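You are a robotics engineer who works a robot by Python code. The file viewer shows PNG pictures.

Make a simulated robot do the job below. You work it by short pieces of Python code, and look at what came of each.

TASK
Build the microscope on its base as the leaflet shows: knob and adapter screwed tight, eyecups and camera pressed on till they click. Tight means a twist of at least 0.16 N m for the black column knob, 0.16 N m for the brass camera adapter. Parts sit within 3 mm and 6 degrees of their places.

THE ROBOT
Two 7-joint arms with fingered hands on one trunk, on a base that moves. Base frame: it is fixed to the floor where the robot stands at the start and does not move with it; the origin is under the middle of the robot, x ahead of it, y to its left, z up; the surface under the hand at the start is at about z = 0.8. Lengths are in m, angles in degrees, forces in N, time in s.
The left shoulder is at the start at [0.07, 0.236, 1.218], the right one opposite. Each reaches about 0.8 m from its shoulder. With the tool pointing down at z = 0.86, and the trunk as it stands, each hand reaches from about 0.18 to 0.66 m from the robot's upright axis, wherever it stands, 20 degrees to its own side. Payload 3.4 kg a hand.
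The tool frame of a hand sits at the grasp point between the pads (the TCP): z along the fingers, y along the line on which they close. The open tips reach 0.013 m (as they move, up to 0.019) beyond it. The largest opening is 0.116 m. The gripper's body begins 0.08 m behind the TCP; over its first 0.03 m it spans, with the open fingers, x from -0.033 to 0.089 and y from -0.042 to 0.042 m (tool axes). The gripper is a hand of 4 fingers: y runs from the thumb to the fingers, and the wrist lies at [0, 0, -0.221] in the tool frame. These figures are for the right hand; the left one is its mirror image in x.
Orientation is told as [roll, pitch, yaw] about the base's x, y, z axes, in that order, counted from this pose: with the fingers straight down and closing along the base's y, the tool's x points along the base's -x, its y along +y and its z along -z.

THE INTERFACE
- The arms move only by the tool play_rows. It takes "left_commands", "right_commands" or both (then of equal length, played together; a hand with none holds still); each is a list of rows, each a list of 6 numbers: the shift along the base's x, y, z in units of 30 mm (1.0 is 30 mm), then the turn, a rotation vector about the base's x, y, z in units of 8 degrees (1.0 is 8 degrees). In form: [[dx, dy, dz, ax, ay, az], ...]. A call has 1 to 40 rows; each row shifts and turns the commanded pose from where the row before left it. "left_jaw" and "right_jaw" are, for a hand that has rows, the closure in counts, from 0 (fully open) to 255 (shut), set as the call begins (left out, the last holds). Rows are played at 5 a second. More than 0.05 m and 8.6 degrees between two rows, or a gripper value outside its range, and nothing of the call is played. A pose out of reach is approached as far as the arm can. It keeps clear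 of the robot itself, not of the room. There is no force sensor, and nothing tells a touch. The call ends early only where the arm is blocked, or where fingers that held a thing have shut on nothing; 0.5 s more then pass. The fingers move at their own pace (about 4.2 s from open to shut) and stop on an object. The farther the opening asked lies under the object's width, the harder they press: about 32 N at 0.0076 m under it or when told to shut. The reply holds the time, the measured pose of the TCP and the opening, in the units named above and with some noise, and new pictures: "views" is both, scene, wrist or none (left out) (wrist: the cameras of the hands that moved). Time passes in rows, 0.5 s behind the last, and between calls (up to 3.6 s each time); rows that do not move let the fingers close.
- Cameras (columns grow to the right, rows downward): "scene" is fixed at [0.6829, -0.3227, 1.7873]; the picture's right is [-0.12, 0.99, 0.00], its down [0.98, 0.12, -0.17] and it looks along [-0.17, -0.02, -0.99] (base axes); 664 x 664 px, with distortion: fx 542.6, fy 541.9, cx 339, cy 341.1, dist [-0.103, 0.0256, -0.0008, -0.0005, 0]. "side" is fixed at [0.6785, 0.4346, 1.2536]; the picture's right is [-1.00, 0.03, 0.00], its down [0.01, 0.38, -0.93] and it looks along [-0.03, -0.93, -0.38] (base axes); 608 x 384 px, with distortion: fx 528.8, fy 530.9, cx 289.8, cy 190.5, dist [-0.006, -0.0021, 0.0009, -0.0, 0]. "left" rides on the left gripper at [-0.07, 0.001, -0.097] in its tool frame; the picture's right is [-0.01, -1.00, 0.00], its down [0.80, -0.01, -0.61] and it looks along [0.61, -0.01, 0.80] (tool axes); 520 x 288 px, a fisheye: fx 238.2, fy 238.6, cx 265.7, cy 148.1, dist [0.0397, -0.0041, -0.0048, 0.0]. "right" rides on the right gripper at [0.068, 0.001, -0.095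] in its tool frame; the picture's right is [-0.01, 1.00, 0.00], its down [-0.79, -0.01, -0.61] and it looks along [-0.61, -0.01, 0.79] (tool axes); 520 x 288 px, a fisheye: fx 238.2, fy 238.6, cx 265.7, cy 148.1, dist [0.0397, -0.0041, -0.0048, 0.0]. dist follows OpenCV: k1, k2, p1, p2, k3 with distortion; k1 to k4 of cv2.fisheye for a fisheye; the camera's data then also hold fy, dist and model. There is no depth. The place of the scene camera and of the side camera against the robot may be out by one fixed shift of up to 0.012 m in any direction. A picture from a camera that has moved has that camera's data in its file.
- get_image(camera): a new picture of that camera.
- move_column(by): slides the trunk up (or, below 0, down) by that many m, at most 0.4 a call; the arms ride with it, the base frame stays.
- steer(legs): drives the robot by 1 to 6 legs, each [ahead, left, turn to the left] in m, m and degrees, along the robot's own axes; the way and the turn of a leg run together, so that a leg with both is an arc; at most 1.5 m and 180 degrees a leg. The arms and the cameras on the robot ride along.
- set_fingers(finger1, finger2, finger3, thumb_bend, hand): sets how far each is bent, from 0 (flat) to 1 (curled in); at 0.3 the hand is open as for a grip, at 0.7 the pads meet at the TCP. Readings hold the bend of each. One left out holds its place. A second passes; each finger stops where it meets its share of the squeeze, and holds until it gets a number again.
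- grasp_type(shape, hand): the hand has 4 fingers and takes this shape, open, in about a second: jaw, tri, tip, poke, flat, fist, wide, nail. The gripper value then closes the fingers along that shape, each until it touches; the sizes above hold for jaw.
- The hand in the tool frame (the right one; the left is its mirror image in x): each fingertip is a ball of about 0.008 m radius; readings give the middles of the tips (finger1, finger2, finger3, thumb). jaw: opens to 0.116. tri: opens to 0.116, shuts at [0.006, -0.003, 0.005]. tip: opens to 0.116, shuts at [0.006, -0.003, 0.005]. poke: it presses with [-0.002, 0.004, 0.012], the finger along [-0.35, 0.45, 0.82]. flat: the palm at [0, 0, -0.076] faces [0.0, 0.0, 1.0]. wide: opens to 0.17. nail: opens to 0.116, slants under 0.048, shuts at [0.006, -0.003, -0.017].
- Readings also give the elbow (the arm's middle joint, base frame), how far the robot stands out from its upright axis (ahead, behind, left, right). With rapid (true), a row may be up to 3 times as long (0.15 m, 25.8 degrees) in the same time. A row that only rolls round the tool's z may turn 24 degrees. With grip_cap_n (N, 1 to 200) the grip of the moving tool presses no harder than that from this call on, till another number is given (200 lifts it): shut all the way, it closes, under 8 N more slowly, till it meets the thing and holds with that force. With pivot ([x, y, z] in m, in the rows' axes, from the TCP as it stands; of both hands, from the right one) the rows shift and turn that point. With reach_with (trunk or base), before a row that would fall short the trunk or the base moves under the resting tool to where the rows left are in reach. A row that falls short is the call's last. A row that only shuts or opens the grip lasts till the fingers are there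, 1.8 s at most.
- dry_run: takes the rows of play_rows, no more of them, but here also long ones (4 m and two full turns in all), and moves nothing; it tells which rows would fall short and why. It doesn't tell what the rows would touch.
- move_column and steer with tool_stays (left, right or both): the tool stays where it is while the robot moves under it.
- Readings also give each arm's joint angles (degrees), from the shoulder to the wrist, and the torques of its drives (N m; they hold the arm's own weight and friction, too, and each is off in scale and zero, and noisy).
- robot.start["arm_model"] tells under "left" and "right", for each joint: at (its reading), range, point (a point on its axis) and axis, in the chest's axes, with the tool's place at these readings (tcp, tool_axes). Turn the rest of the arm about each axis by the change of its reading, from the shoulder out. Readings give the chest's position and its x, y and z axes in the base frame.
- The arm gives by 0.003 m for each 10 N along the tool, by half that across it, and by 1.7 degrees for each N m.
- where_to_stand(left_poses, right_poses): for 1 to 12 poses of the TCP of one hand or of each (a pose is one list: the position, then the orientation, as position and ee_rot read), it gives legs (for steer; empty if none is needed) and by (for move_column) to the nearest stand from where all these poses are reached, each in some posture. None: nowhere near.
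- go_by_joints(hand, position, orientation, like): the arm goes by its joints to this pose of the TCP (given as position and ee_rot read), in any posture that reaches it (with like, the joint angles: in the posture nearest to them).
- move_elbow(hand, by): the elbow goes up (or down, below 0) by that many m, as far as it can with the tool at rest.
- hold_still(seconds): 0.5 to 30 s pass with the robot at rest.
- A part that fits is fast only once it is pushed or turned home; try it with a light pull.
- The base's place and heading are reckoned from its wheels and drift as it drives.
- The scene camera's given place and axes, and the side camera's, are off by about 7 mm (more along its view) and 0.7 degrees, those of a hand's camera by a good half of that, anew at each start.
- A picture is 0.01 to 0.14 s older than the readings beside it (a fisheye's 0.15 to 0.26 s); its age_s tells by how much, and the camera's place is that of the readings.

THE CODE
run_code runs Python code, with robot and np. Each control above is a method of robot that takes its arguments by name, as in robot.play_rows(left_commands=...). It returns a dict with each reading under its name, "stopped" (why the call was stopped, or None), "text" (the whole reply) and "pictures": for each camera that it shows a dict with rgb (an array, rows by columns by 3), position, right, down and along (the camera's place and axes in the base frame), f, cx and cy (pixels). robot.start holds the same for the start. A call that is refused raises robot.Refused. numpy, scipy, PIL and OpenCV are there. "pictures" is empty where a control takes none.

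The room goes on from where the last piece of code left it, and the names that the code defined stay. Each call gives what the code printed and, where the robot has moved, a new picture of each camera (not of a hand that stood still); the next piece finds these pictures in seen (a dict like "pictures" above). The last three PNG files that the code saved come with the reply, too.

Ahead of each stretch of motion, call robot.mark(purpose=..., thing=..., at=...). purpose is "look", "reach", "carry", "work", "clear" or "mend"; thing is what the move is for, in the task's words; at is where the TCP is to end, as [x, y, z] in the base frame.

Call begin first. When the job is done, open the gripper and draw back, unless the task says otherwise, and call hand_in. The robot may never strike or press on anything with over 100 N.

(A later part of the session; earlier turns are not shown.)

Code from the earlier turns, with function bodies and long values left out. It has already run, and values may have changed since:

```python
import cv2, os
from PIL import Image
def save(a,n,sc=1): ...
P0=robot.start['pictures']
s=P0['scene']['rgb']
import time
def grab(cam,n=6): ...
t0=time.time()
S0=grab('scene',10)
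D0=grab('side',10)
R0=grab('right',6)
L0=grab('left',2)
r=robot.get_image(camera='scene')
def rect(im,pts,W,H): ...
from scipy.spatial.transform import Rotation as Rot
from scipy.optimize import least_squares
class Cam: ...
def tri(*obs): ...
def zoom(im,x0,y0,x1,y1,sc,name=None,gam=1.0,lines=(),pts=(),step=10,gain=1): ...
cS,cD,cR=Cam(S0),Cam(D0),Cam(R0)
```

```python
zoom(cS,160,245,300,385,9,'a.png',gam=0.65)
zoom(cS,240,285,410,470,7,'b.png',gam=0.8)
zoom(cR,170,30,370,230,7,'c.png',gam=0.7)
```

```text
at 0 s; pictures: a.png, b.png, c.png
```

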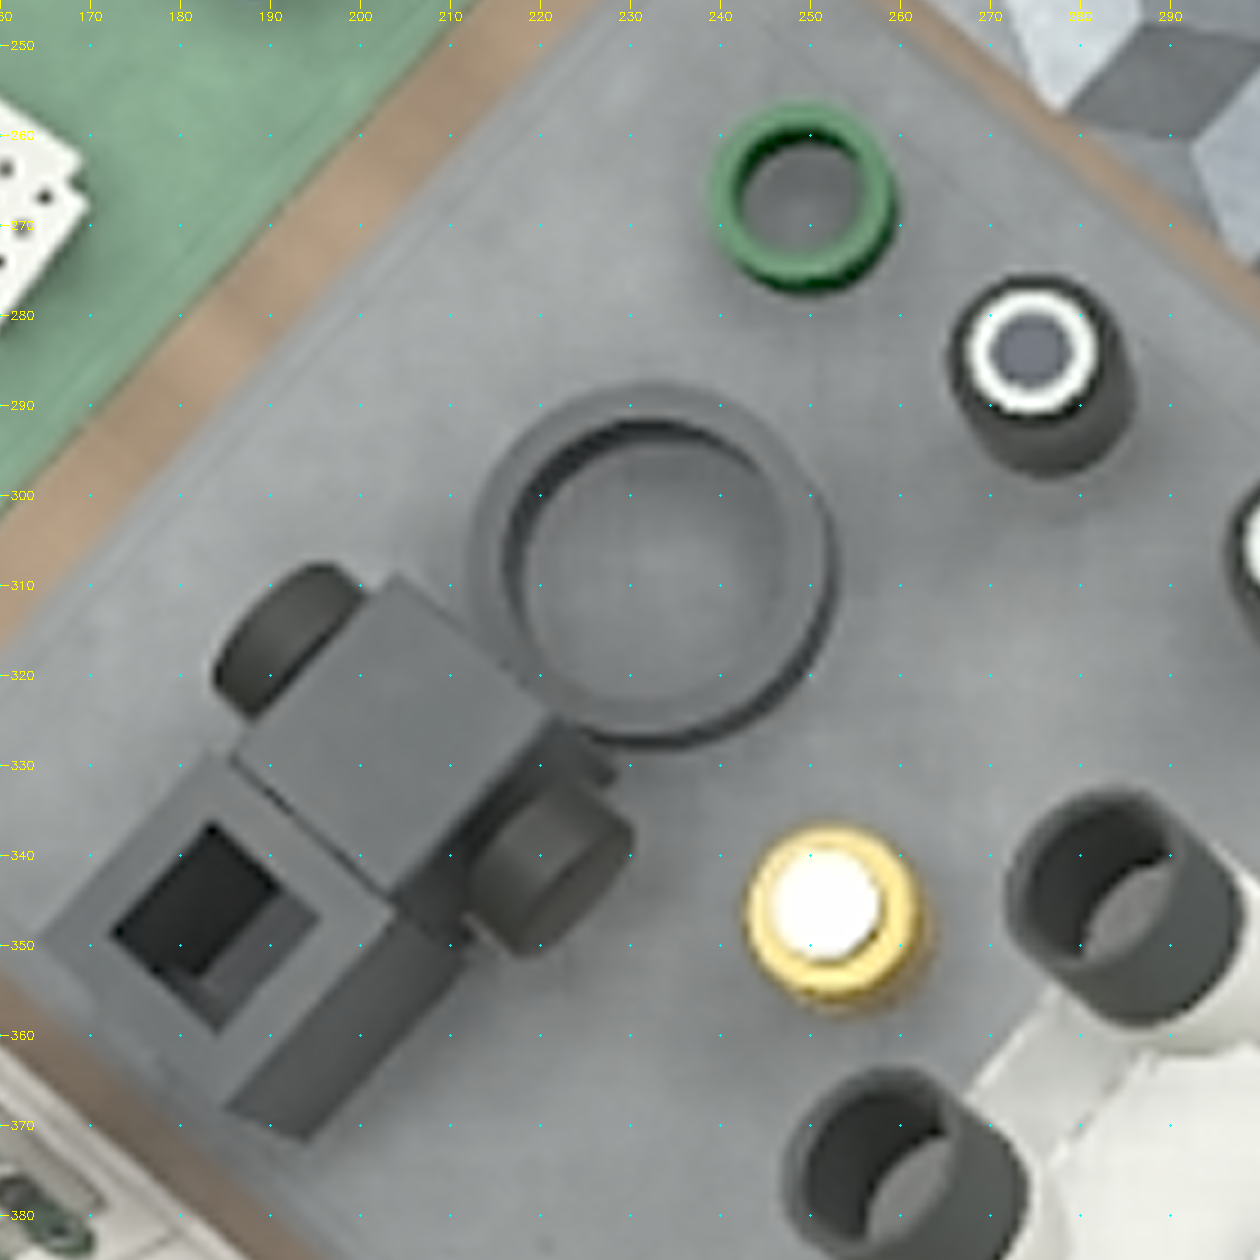

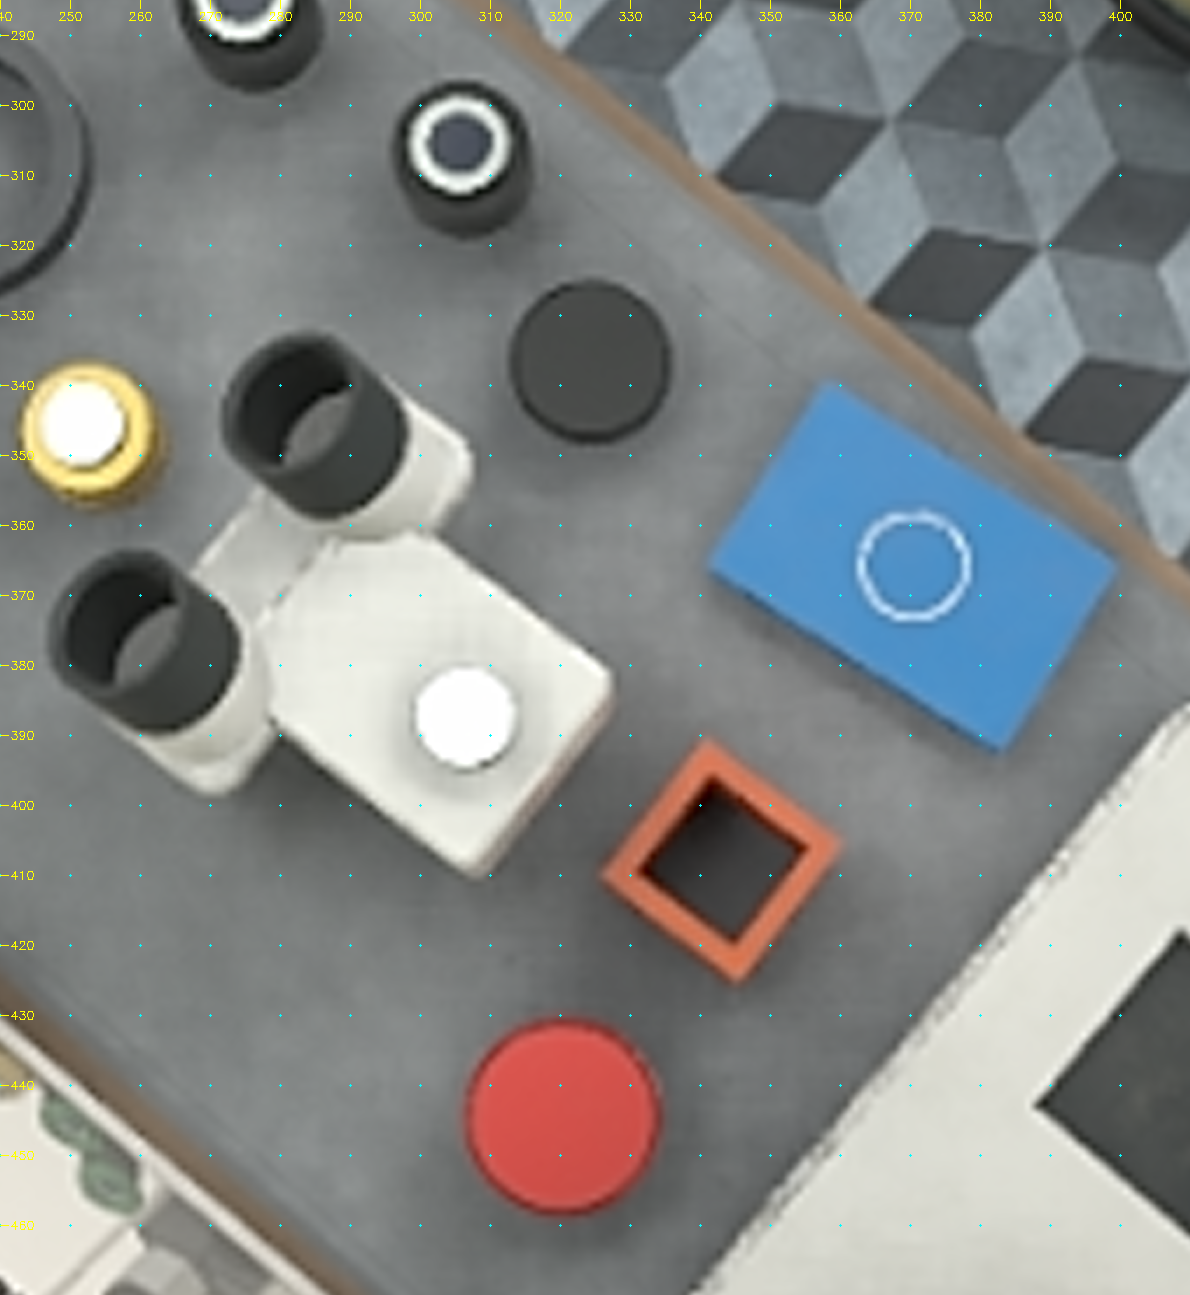

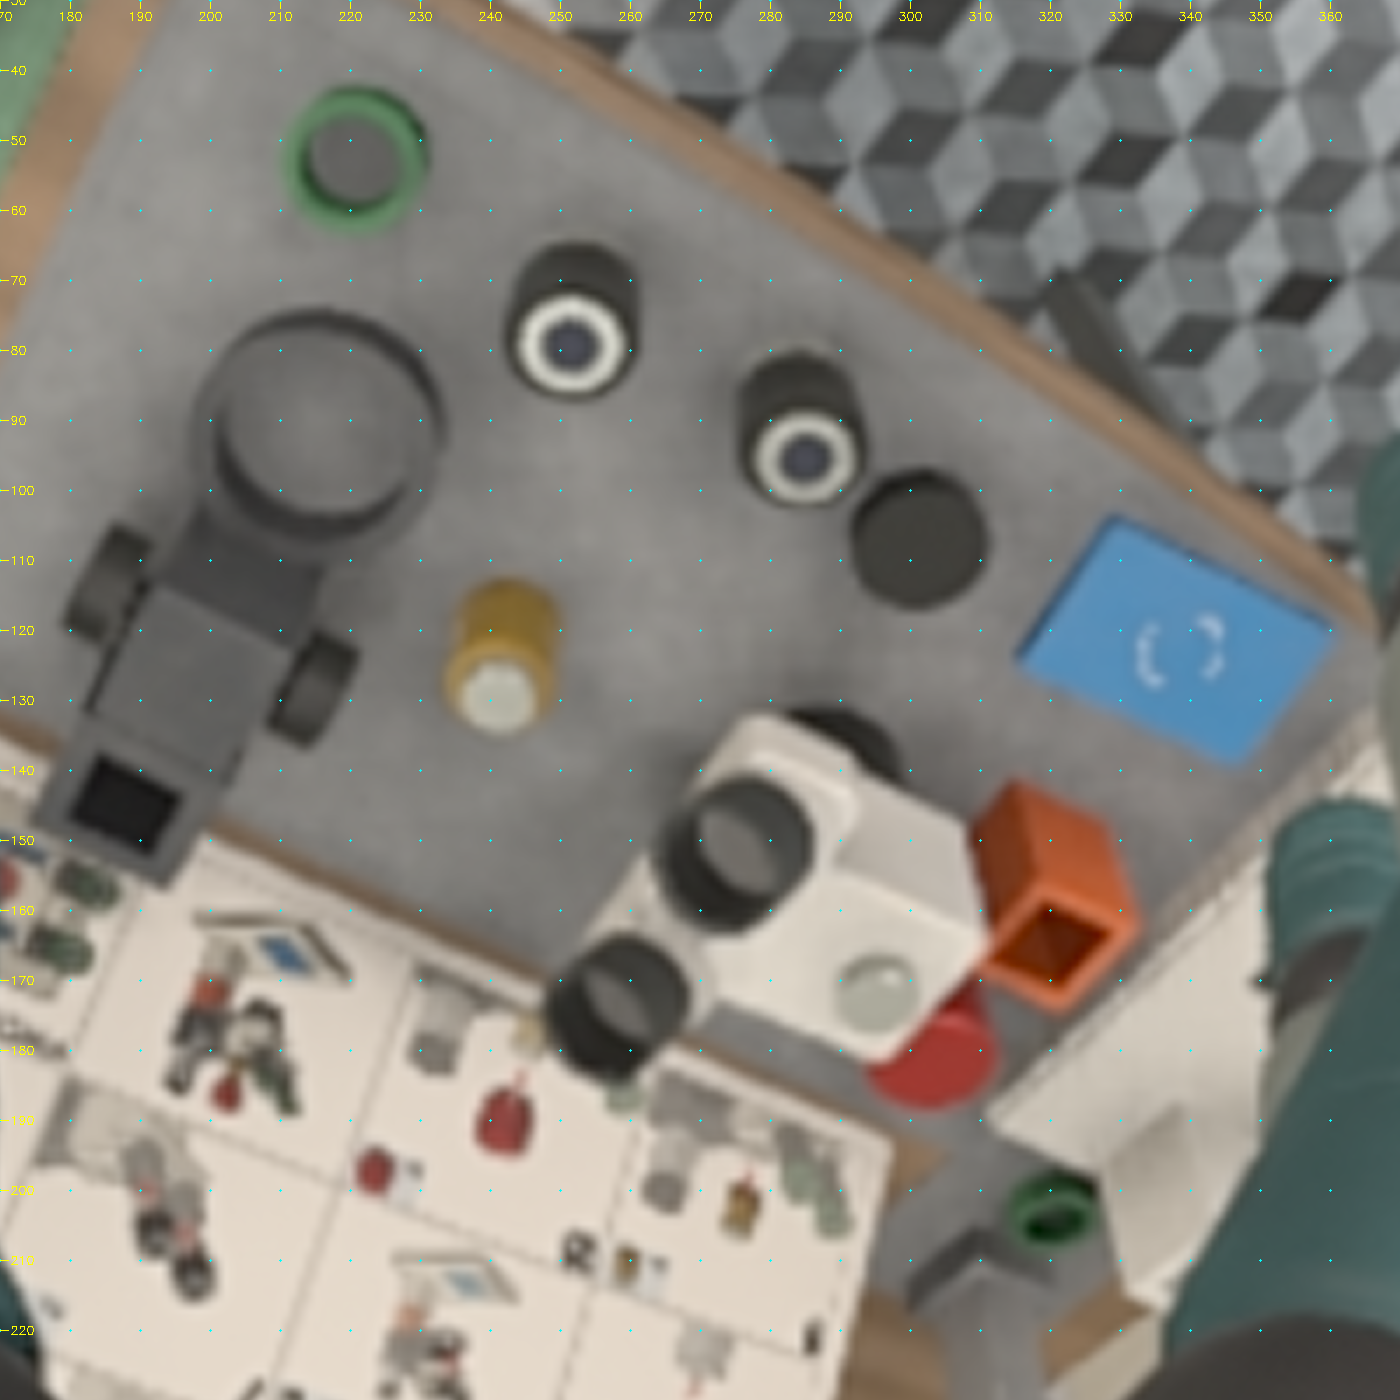

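```python
OBS={
'recA':{'S':(408.7,417.7),'D':(297.8,301.6)},'recB':{'S':(447.8,450.7),'D':(262.6,336)},'recC':{'S':(427.2,475.8),'D':(227,321.6)},'recD':{'S':(387.7,442.8),'D':(263.4,289.4)},
'sokA':{'S':(379.8,487.3),'D':(212.4,248.2)},'sokB':{'S':(393.7,499),'D':(198.8,257.2)},'sokC':{'S':(381.8,513.2),'D':(183,251.6)},'sokD':{'S':(368,501.2),'D':(196.8,243.2)},
'colA':{'S':(330.7,566.7),'D':(141.4,140)},'colB':{'S':(347.2,580.2),'D':(126,145.2)},'colC':{'S':(333.2,597.3),'D':(111,141.4)},
'clrA':{'S':(340.9,390.4),'D':(312.6,237.4),'R':(318.6,155)},'clrB':{'S':(360.4,406),'D':(300.6,248.6),'R':(332.9,161.7)},'clrC':{'S':(345.4,425.7),'D':(277,243.7),'R':(321.7,174.6)},'clrD':{'S':(325.7,410),'D':(289.3,233.3)},
'plA':{'S':(358.3,339),'D':(375.3,268.9),'R':(329.6,104)},'plB':{'S':(399.7,366),'D':(359.3,298.1),'R':(361.1,120)},'plC':{'S':(383,392.7),'D':(322.6,289),'R':(346.6,139.7)},'plD':{'S':(341.1,365.9),'D':(340.7,261),'R':(315.4,124.6)},
'ep1':{'S':(274.6,284),'D':(398.9,202.1),'R':(251.7,79.3)},'ep2':{'S':(305.7,305.4),'D':(388.6,216),'R':(285,95.6)},
'knob':{'S':(324.4,336.3),'D':(366,244.1)},'stud':{'S':(306.4,387.3),'D':(306.9,196),'R':(295.4,172.9)},'cam':{'S':(320.4,444.6),'D':(253.6,239.9)},
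'adp':{'S':(251.7,345.4),'R':(241.3,129.6)},'carH':{'S':(183.8,347.8),'R':(188,145)},'cup1':{'S':(249,266.3),'R':(220.5,53.6)},
'lfTL':{'S':(229,606),'D':(120,96)},'lfTR':{'S':(1.5,397),'D':(260.5,62)},
}
cams0={'S':cS,'D':cD,'R':cR}
X0={k:tri(*[(cams0[c],uv) for c,uv in o.items()]) for k,o in OBS.items()}
for k,v in X0.items(): print(k,v)
names=list(OBS)
def res(x):
    cs={c:cams0[c].adj(x[6*i:6*i+6]) for i,c in enumerate('SDR')}
    X=dict(zip(names,x[21:].reshape(-1,3))); r=[]
    for k,o in OBS.items():
        for c,uv in o.items(): r+=list((cs[c].proj(X[k])-uv)/(0.35 if k[:2]!='lf' else 1.5))
    sh=x[18:21]
    r+=list(sh/0.006)+list((x[0:3]-sh)/0.005)+list((x[6:9]-sh)/0.005)+list(x[12:15]/0.0025)+list(x[3:6]/0.008)+list(x[9:12]/0.008)+list(x[15:18]/0.005)
    for g in ['rec','sok','col','clr','pl']:
        z=np.array([X[k][2] for k in names if k[:-1]==g]); r+=list((z-z.mean())/0.0001)
    return np.array(r)
sol=least_squares(res,np.r_[np.zeros(21),np.concatenate([X0[k][0] for k in names])],x_scale=0.01)
print(sol.cost,sol.x[:21].reshape(-1,3))
cams1={c:cams0[c].adj(sol.x[6*i:6*i+6]) for i,c in enumerate('SDR')}
X1=dict(zip(names,sol.x[21:].reshape(-1,3)))
for k in names: print(k,X1[k])
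for g in ['rec','sok','col','clr','pl']:
    p=[X1[k] for k in names if k[:-1]==g]
    print(g,np.mean(p,0),[(round(np.linalg.norm(p[i]-p[i-1])*1000,1),round(np.degrees(np.arctan2(*(p[i]-p[i-1])[1::-1])),1)) for i in range(len(p))])
```

```text
recA (array([ 0.6446, -0.204 ,  0.8241]), [array([-0.3,  2.4]), array([ 2.9, -0.1])])
recB (array([ 0.6937, -0.129 ,  0.8231]), [array([-0.2,  2.2]), array([ 3. , -0.1])])
recC (array([ 0.7416, -0.1606,  0.8233]), [array([-0.1,  2.6]), array([ 3.3, -0. ])])
recD (array([ 0.6934, -0.2359,  0.8247]), [array([-0.2,  2.8]), array([ 3.4, -0.1])])
sokA (array([ 0.7659, -0.246 ,  0.8886]), [array([-0.1,  3.2]), array([3.6, 0.1])])
sokB (array([ 0.7821, -0.2213,  0.8879]), [array([0. , 3.4]), array([3.9, 0.1])])
sokC (array([ 0.8067, -0.2378,  0.888 ]), [array([0.1, 3.4]), array([3.8, 0.2])])
sokD (array([ 0.7904, -0.2623,  0.8884]), [array([-0. ,  3.4]), array([3.7, 0.2])])
colA (array([ 0.8671, -0.3108,  1.0314]), [array([0.3, 4.6]), array([4.2, 0.6])])
colB (array([ 0.8826, -0.2864,  1.0311]), [array([0.4, 5. ]), array([4.7, 0.8])])
colC (array([ 0.9075, -0.302 ,  1.0319]), [array([0.5, 5.4]), array([5. , 0.9])])
clrA (array([ 0.6117, -0.3312,  0.8549]), [array([-1.7,  1.2]), array([4.7, 3. ]), array([0. , 3.2])])
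clrB (array([ 0.6334, -0.2951,  0.8534]), [array([-1.9,  0.7]), array([4.7, 3.5]), array([0.1, 3.4])])
clrC (array([ 0.6707, -0.3155,  0.8529]), [array([-1.4,  1.3]), array([4.3, 2.8]), array([-0. ,  2.6])])
clrD (array([ 0.6515, -0.3501,  0.859 ]), [array([-0.4,  3.2]), array([ 3.3, -0.1])])
plA (array([ 0.511 , -0.3112,  0.8091]), [array([-1.6,  1.3]), array([4.1, 1.5]), array([0.1, 2.1])])
plB (array([ 0.5501, -0.231 ,  0.8065]), [array([-1.8,  0.8]), array([3.8, 2. ]), array([0.3, 2.1])])
plC (array([ 0.6028, -0.2557,  0.8074]), [array([-1.7,  1.1]), array([3.8, 2. ]), array([0.4, 1.9])])
plD (array([ 0.5637, -0.3363,  0.8087]), [array([-1.5,  1. ]), array([4.6, 2.3]), array([-0.1,  2.8])])
ep1 (array([ 0.4401, -0.4683,  0.859 ]), [array([-0.4,  1.6]), array([4.2, 1.1]), array([-1.1,  3. ])])
ep2 (array([ 0.4716, -0.4097,  0.8577]), [array([-1.1,  1.5]), array([4.3, 1.3]), array([-0.4,  2.8])])
knob (array([ 0.5191, -0.3705,  0.8266]), [array([-0.6,  2.7]), array([ 2.9, -0.3])])
stud (array([ 0.6178, -0.3865,  0.9038]), [array([-1.3,  1.5]), array([4.9, 3.3]), array([-0.4,  3.8])])
cam (array([ 0.7108, -0.3518,  0.8466]), [array([-0.3,  3.2]), array([ 3.3, -0. ])])
adp (array([ 0.5484, -0.4939,  0.8397]), [array([0.8, 0.1]), array([-0.7,  0.1])])
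carH (array([ 0.5706, -0.6064,  0.8596]), [array([1.7, 0.5]), array([-1.4,  0.1])])
cup1 (array([ 0.3984, -0.5248,  0.8193]), [array([1. , 0.1]), array([-1. ,  0.1])])
lfTL (array([ 0.9251, -0.4334,  1.0694]), [array([0.2, 5.8]), array([4.4, 0.9])])
lfTR (array([ 0.7025, -0.7855,  1.0721]), [array([-1. ,  5.5]), array([ 3.3, -0. ])])
23.69604394299856 [[ 0.0043 -0.0014 -0.0105]
 [ 0.0051 -0.002   0.0046]
 [ 0.0041 -0.0016 -0.0156]
 [ 0.0055  0.0021 -0.01  ]
 [-0.0005  0.0002  0.0017]
 [ 0.0014 -0.0015  0.0034]
 [ 0.0031 -0.0011 -0.0097]]
recA [ 0.6458 -0.1996  0.8074]
recB [ 0.695  -0.1244  0.8074]
recC [ 0.7428 -0.1562  0.8074]
recD [ 0.6946 -0.2319  0.8074]
sokA [ 0.7671 -0.2424  0.8713]
sokB [ 0.7833 -0.2175  0.8713]
sokC [ 0.8079 -0.2341  0.8713]
sokD [ 0.7915 -0.2588  0.8713]
colA [ 0.8683 -0.3085  1.014 ]
colB [ 0.8838 -0.2839  1.014 ]
colC [ 0.9088 -0.3     1.0141]
clrA [ 0.6154 -0.3261  0.8416]
clrB [ 0.6371 -0.2895  0.8416]
clrC [ 0.6739 -0.3101  0.8416]
clrD [ 0.6522 -0.3465  0.8416]
plA [ 0.5141 -0.3057  0.7947]
plB [ 0.5534 -0.2244  0.7946]
plC [ 0.606  -0.2495  0.7947]
plD [ 0.5671 -0.3312  0.7947]
ep1 [ 0.4423 -0.4665  0.8409]
ep2 [ 0.4744 -0.4062  0.8411]
knob [ 0.5191 -0.3678  0.8065]
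stud [ 0.6214 -0.3821  0.8913]
cam [ 0.7116 -0.3487  0.828 ]
adp [ 0.5557 -0.4922  0.8303]
carH [ 0.5781 -0.6055  0.8518]
cup1 [ 0.4038 -0.5256  0.8013]
lfTL [ 0.9265 -0.4326  1.0511]
lfTR [ 0.7026 -0.79    1.0491]
rec [ 0.6946 -0.178   0.8074] [(np.float64(58.5), np.float64(146.5)), (np.float64(89.9), np.float64(56.8)), (np.float64(57.4), np.float64(-33.6)), (np.float64(89.8), np.float64(-122.5))]
sok [ 0.7874 -0.2382  0.8713] [(np.float64(29.4), np.float64(146.2)), (np.float64(29.8), np.float64(56.9)), (np.float64(29.7), np.float64(-34.1)), (np.float64(29.6), np.float64(-123.7))]
col [ 0.887  -0.2975  1.014 ] [(np.float64(41.4), np.float64(-168.1)), (np.float64(29.0), np.float64(57.8)), (np.float64(29.7), np.float64(-32.7))]
clr [ 0.6446 -0.318   0.8416] [(np.float64(42.1), np.float64(150.9)), (np.float64(42.5), np.float64(59.3)), (np.float64(42.2), np.float64(-29.2)), (np.float64(42.4), np.float64(-120.8))]
pl [ 0.5602 -0.2777  0.7947] [(np.float64(58.8), np.float64(154.3)), (np.float64(90.3), np.float64(64.2)), (np.float64(58.3), np.float64(-25.6)), (np.float64(90.4), np.float64(-115.5))]
at 0 s; pictures: none, as the robot has not moved
```

```python
TH=np.radians(-33.3); RT=Rot.from_euler('z',TH).as_matrix()
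def toT(X): return np.asarray(X)@RT
def frT(U): return np.asarray(U)@RT.T
S,D,Rr=cams1['S'],cams1['D'],cams1['R']
for k in names: print(k,toT(X1[k]))
print('table corner',toT(tri((S,(493.5,437.5)),(D,(300,392)))[0]),toT(S.onz([(493.5,437.5),(319,654),(235,226)],0.786)))
print('cup2',toT(S.onz((351,521.7),0.801)))
print('leaflet bottom',toT(S.onz([(313,492.5),(139,343.5)],0.79)))
print('base corners',toT(S.onz([(411,383.5),(481,441),(402,538.5),(332.5,478)],0.807)))
cL=Cam(L0)
print('robot dot',tri((S,(427,257.5)),(cL,(293.3,87.3))),tri((S,(507.5,268)),(cL,(236,87))))
print(S.onz([(392,250),(460,303),(543,230),(405,290)],0.2))
print('leg',toT(D.onz((435,357),0)))
zoom(cD,410,0,608,225,6,'a.png',gam=0.7)
zoom(cS,524,200,664,360,7,'b.png',gam=0.7)
zoom(cS,190,0,350,200,6,'c.png',gam=0.7)
for i in range(3):
    p=robot.get_image(camera='right')['pictures']['right']; print(p['position'],p['along'],p['right'])
```

```text
recA [0.6493 0.1877 0.8074]
recB [0.6492 0.2776 0.8074]
recC [0.7066 0.2773 0.8074]
recD [0.7079 0.1875 0.8074]
sokA [0.7742 0.2185 0.8713]
sokB [0.7741 0.2483 0.8713]
sokC [0.8038 0.2479 0.8713]
sokD [0.8036 0.2183 0.8713]
colA [0.8951 0.2189 1.014 ]
colB [0.8946 0.2479 1.014 ]
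colC [0.9243 0.2482 1.0141]
clrA [0.6934 0.0653 0.8416]
clrB [0.6914 0.1078 0.8416]
clrC [0.7335 0.1108 0.8416]
clrD [0.7354 0.0684 0.8416]
plA [0.5975 0.0268 0.7947]
plB [0.5858 0.1163 0.7946]
plC [0.6435 0.1242 0.7947]
plD [0.6558 0.0346 0.7947]
ep1 [ 0.6258 -0.1471  0.8409]
ep2 [ 0.6195 -0.079   0.8411]
knob [ 0.6358 -0.0224  0.8065]
stud [0.7291 0.0218 0.8913]
cam [0.7863 0.0992 0.828 ]
adp [ 0.7347 -0.1063  0.8303]
carH [ 0.8156 -0.1887  0.8518]
cup1 [ 0.6261 -0.2176  0.8013]
lfTL [1.0118 0.1471 1.0511]
lfTR [ 1.021  -0.2745  1.0491]
table corner [0.5712 0.3267 0.7928] [[ 0.5744  0.3309  0.786 ]
 [ 1.0654  0.3353  0.786 ]
 [ 0.5817 -0.2985  0.786 ]]
cup2 [0.8539 0.2273 0.801 ]
leaflet bottom [[ 0.8602  0.1443  0.79  ]
 [ 0.8693 -0.2783  0.79  ]]
base corners [[0.5996 0.1518 0.807 ]
 [0.5976 0.3127 0.807 ]
 [0.8179 0.3127 0.807 ]
 [0.8172 0.1532 0.807 ]]
robot dot (array([ 0.142 , -0.122 ,  0.2474]), [array([ 0.8, -2. ]), array([ 0.4, -1.4])]) (array([0.1453, 0.1184, 0.2572]), [array([ 1.2, -1.9]), array([ 0.6, -1.4])])
[[ 0.1223 -0.2261  0.2   ]
 [ 0.2608 -0.0047  0.2   ]
 [-0.0077  0.2361  0.2   ]
 [ 0.2425 -0.1736  0.2   ]]
leg [ 0.6635 -0.7997  0.    ]
[ 0.2899 -0.4421  1.2399] [ 0.6065 -0.0039 -0.7952] [0.0088 1.     0.0019]
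[ 0.2899 -0.4421  1.2399] [ 0.6065 -0.0039 -0.7952] [0.0088 1.     0.0019]
[ 0.2899 -0.4421  1.2399] [ 0.6065 -0.0039 -0.7952] [0.0088 1.     0.0019]
at 0 s; pictures: a.png, b.png, c.png
```

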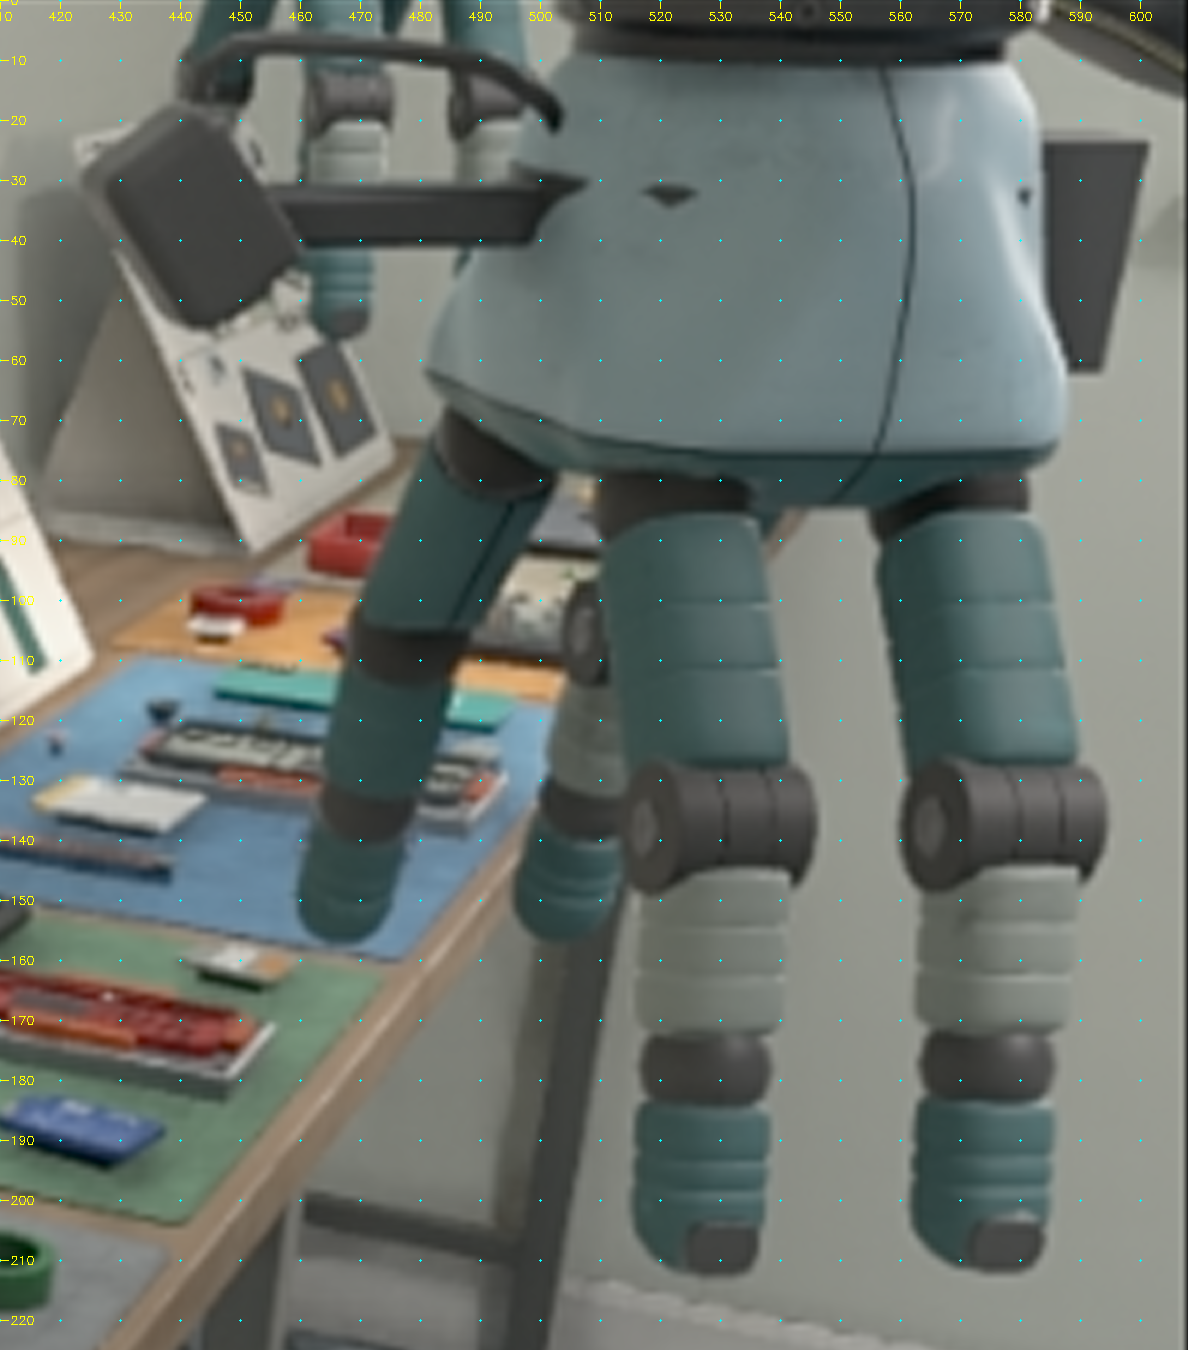

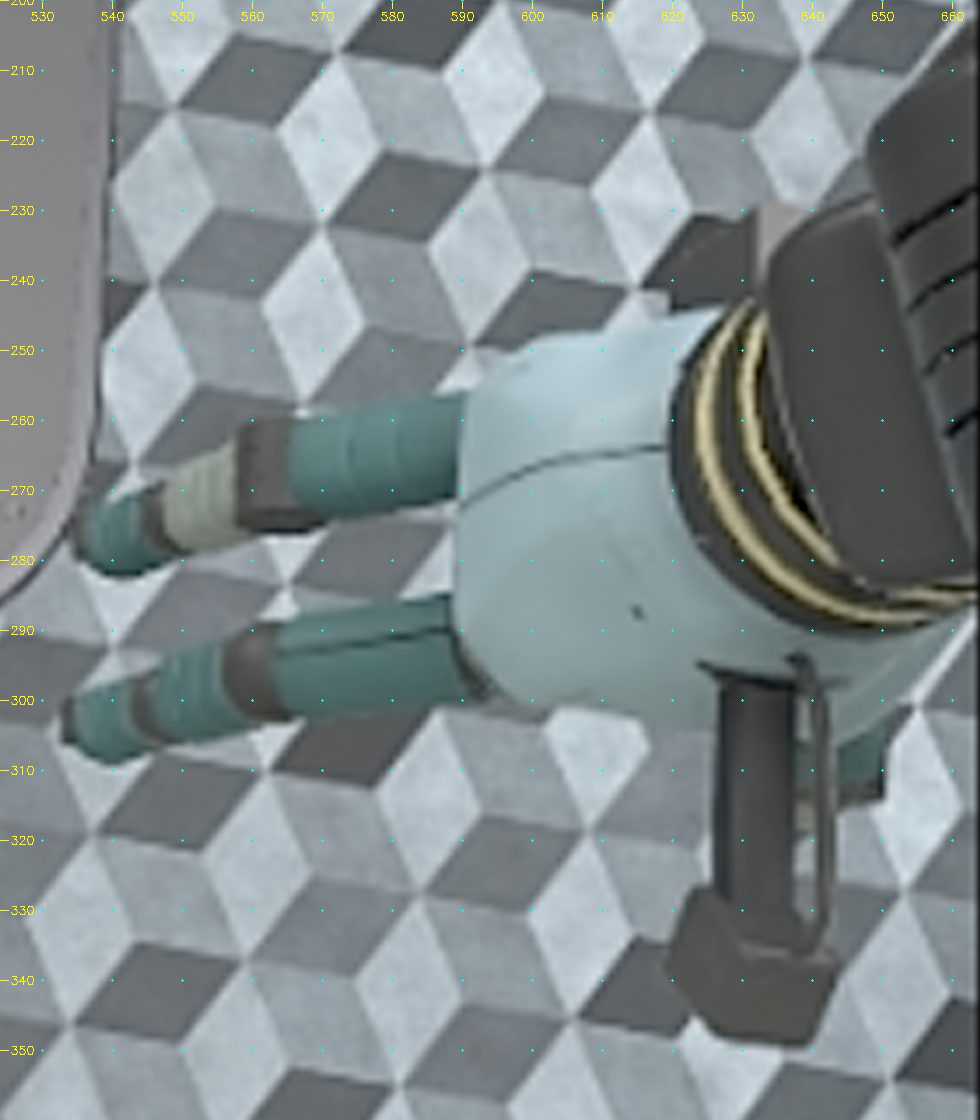

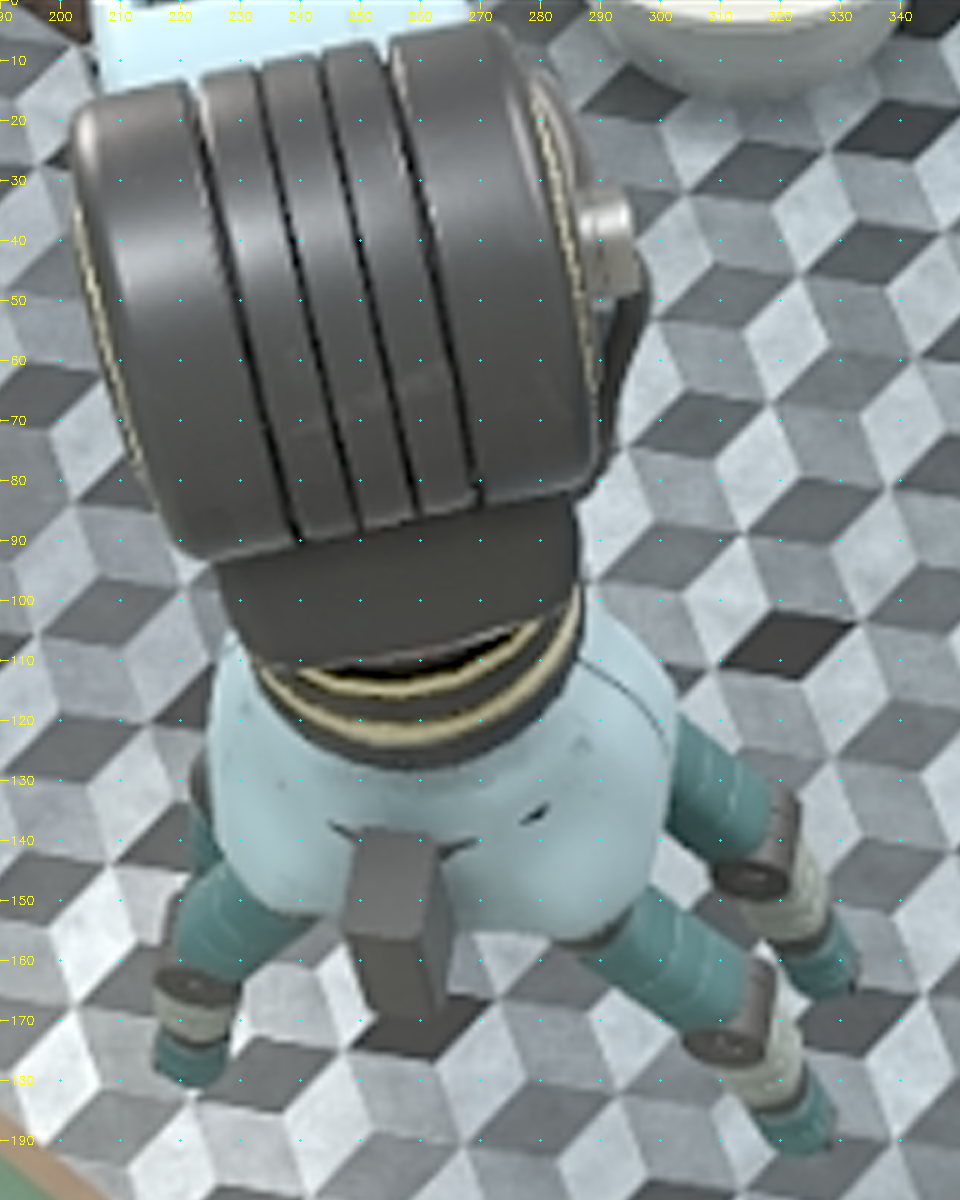

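```python
AM=robot.start['arm_model']
RB=np.diag([-1.,1,-1])
def R_of(e): return Rot.from_euler('xyz',e,degrees=True).as_matrix()@RB
def e_of(R): return Rot.from_matrix(R@RB).as_euler('xyz',degrees=True)
def Rz(a): return Rot.from_euler('z',a,degrees=True).as_matrix()
def Ry(a): return Rot.from_euler('y',a,degrees=True).as_matrix()
def Rx(a): return Rot.from_euler('x',a,degrees=True).as_matrix()
def rod(a,t):
    K=np.array([[0,-a[2],a[1]],[a[2],0,-a[0]],[-a[1],a[0],0]]); return np.eye(3)+np.sin(t)*K+(1-np.cos(t))*K@K
AMn={h:{k:np.array(v,float) for k,v in AM[h].items()} for h in AM}
def fk(h,q):
    m=AMn[h]; R=np.eye(3); t=np.zeros(3); P=[];A=[]
    for i in range(7):
        a=m['axis'][i]/np.linalg.norm(m['axis'][i]); p=m['point'][i]
        P.append(R@p+t); A.append(R@a)
        Ri=rod(a,np.radians(q[i]-m['at'][i])); t=t+R@(p-Ri@p); R=R@Ri
    return R@m['tcp']+t, R@m['tool_axes'].T, np.array(P), np.array(A)
def ik(h,p,R,q0,it=60,center=0.0):
    m=AMn[h]; q=np.array(q0,float); lo,hi=m['range'].T
    for i in range(it):
        t,Rq,P,A=fk(h,q)
        e=np.r_[p-t,0.2*Rot.from_matrix(R@Rq.T).as_rotvec()]
        J=np.vstack([np.cross(A,t-P).T,0.2*A.T])
        Jp=J.T@np.linalg.inv(J@J.T+1e-5*np.eye(6))
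        g=np.exp(-(q-lo)/10)-np.exp(-(hi-q)/10)
        dq=np.degrees(Jp@e)+(center*(np.eye(7)-Jp@J)@g if i<it-6 else 0)
        s=np.abs(dq).max(); q=np.clip(q+dq*min(1,15/(s+1e-9)),lo,hi)
        if center==0 and np.linalg.norm(e)<1e-5: break
    return q,np.linalg.norm(e),np.minimum(q-lo,hi-q).min()
# tool attitude in the table frame: yaw about the tool, then tilt (fingers point towards heading hd)
def att(yaw,tilt=0,hd=0): return Rz(hd)@Ry(-tilt)@Rz(yaw-hd)@RB
keys={'plate':((.621,.075,.80),att(7)),'plate2':((.678,.233,.82),att(0)),
'colV':((.91,.233,1.0),att(0)),'colV2':((.789,.233,1.10),att(0)),
'col65':((.91,.233,.96),att(180,65)),'col65b':((.789,.233,1.06),att(180,65)),'clr65':((.713,.088,.82),att(184,65,4)),'clr65b':((.789,.233,.905),att(180,65)),
'col45':((.91,.233,.98),att(0,45)),'col45b':((.789,.233,1.08),att(0,45)),'clr45':((.713,.088,.825),att(4,45,4)),'clr45b':((.789,.233,.905),att(0,45)),
'car':((.816,-.189,.845),att(-4)),'car2':((.789,.233,1.11),att(0)),'knob':((.636,-.022,.80),att(-180)),'knob2':((.789,.233,1.045),att(0)),
'head':((.729,.01,.875),att(90)),'head2':((.69,.233,.98),att(0)),'cup1':((.626,-.218,.8),att(0)),'ep':((.60,.266,1.04),att(0,30)),'ep_':((.58,.2,1.08),att(0,30)),'cam':((.70,.233,1.08),att(0))}
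def test(ur,vr,zc,h,keys,hd=0):
    for k,(p,R) in keys.items():
        pc=Rz(-hd)@(np.array(p)-[ur,vr,zc]); best=None
        for q0 in ([60,30,-40,80,-90,90,100],[60,30,-40,80,-90,90,-100]):
            q,e,mg=ik(h,pc,Rz(-hd)@R,q0,60,30)
            if best is None or (e>1e-3,-mg)<(best[1]>1e-3,-best[2]): best=(q,e,mg)
        print(k,np.round(best[0]),round(best[1],4),round(best[2]),np.round(Rz(hd)@fk(h,best[0])[2][3]+[ur,vr,zc],2))
test(.28,.23,1.24,'right',keys)
test(.28,.23,1.218,'left',{'cup2':((.854,.227,.80),att(180,4)),'cup2b':((.854,.227,.80),att(90,4)),'c':((.60,.266,1.06),att(180,30)),'c2':((.60,.266,1.06),att(0,30))})
```

```text
plate [  34.   47.  -71.  115. -133.   84.  147.] 0.0 25 [ 0.47 -0.19  1.07]
plate2 [  43.   13.  -71.   89. -136.   93.  157.] 0.0 15 [ 0.54 -0.04  1.05]
colV [  87.  -22.  -69.    2. -114.   88.  114.] 0.0327 0 [0.59 0.12 1.24]
colV2 [ 112.    7. -108.   69.  -64.   85.  148.] 0.0 24 [ 0.6  -0.01  1.34]
col65 [  95.    1. -132.   83. -156.   63.   35.] 0.0 8 [0.62 0.01 1.25]
col65b [ 114.    6. -125.  118. -144.   83.   39.] 0.0 20 [ 0.6  -0.01  1.34]
clr65 [ -35.  -23.   -1.  111. -156.   15. -138.] 0.0 0 [0.23 0.1  1.02]
clr65b [  92.   -5. -139.  100. -159.   82.   51.] 0.0 5 [0.62 0.04 1.23]
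col45 [  69.   12.  -82.   79. -153.   73.  162.] 0.0 10 [ 0.6  -0.03  1.15]
col45b [ 128.    8. -124.  112. -112.   61. -158.] 0.0 14 [ 0.57 -0.02  1.4 ]
clr45 [  23.   49.  -72.  123. -164.   68.  168.] 0.1212 0 [ 0.43 -0.19  1.06]
clr45b [  95.    6. -127.  101. -142.   67. -149.] 0.0 20 [ 0.62 -0.01  1.25]
car [  55.   48.  -63.   58. -109.   78.  100.] 0.0 37 [ 0.52 -0.19  1.14]
car2 [ 114.    6. -109.   68.  -62.   85.  147.] 0.0 25 [ 0.6  -0.01  1.34]
knob [  38.   63.  -73.  114. -124.   72.  -37.] 0.0 30 [ 0.45 -0.24  1.13]
knob2 [ 103.    8. -104.   71.  -74.   83.  151.] 0.0 21 [ 0.62 -0.02  1.29]
head [  61.   52.  -80.  102. -110.   81.   50.] 0.0 34 [ 0.52 -0.2   1.15]
head2 [  71.   17.  -77.   99. -107.  100.  169.] 0.0 3 [ 0.6  -0.06  1.16]
cup1 [  10.   82.  -44.  100. -106.   58.  109.] 0.0 44 [ 0.38 -0.27  1.19]
ep [ 118.    3. -105.  128. -101.   79. -143.] 0.0 16 [0.59 0.01 1.36]
ep_ [ 127.   18. -102.  143.  -94.   79. -145.] 0.0 1 [ 0.57 -0.06  1.4 ]
cam [ 130.    8. -123.   96.  -49.   66.  156.] 0.0 16 [ 0.57 -0.02  1.41]
cup2 [  67.  -18.  -85.   13. -110.   68.  123.] 0.0036 5 [0.58 0.36 1.12]
cup2b [  66.  -14.  -82.   20. -113.   70.   36.] 0.0023 9 [0.59 0.37 1.12]
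c [ 127.   20. -104.  141.  -95.   78. -150.] 0.0 3 [0.56 0.54 1.37]
c2 [ 124.   21. -102.  141.  -96.   80.   30.] 0.0 3 [0.57 0.54 1.36]
at 0 s; pictures: none, as the robot has not moved
```

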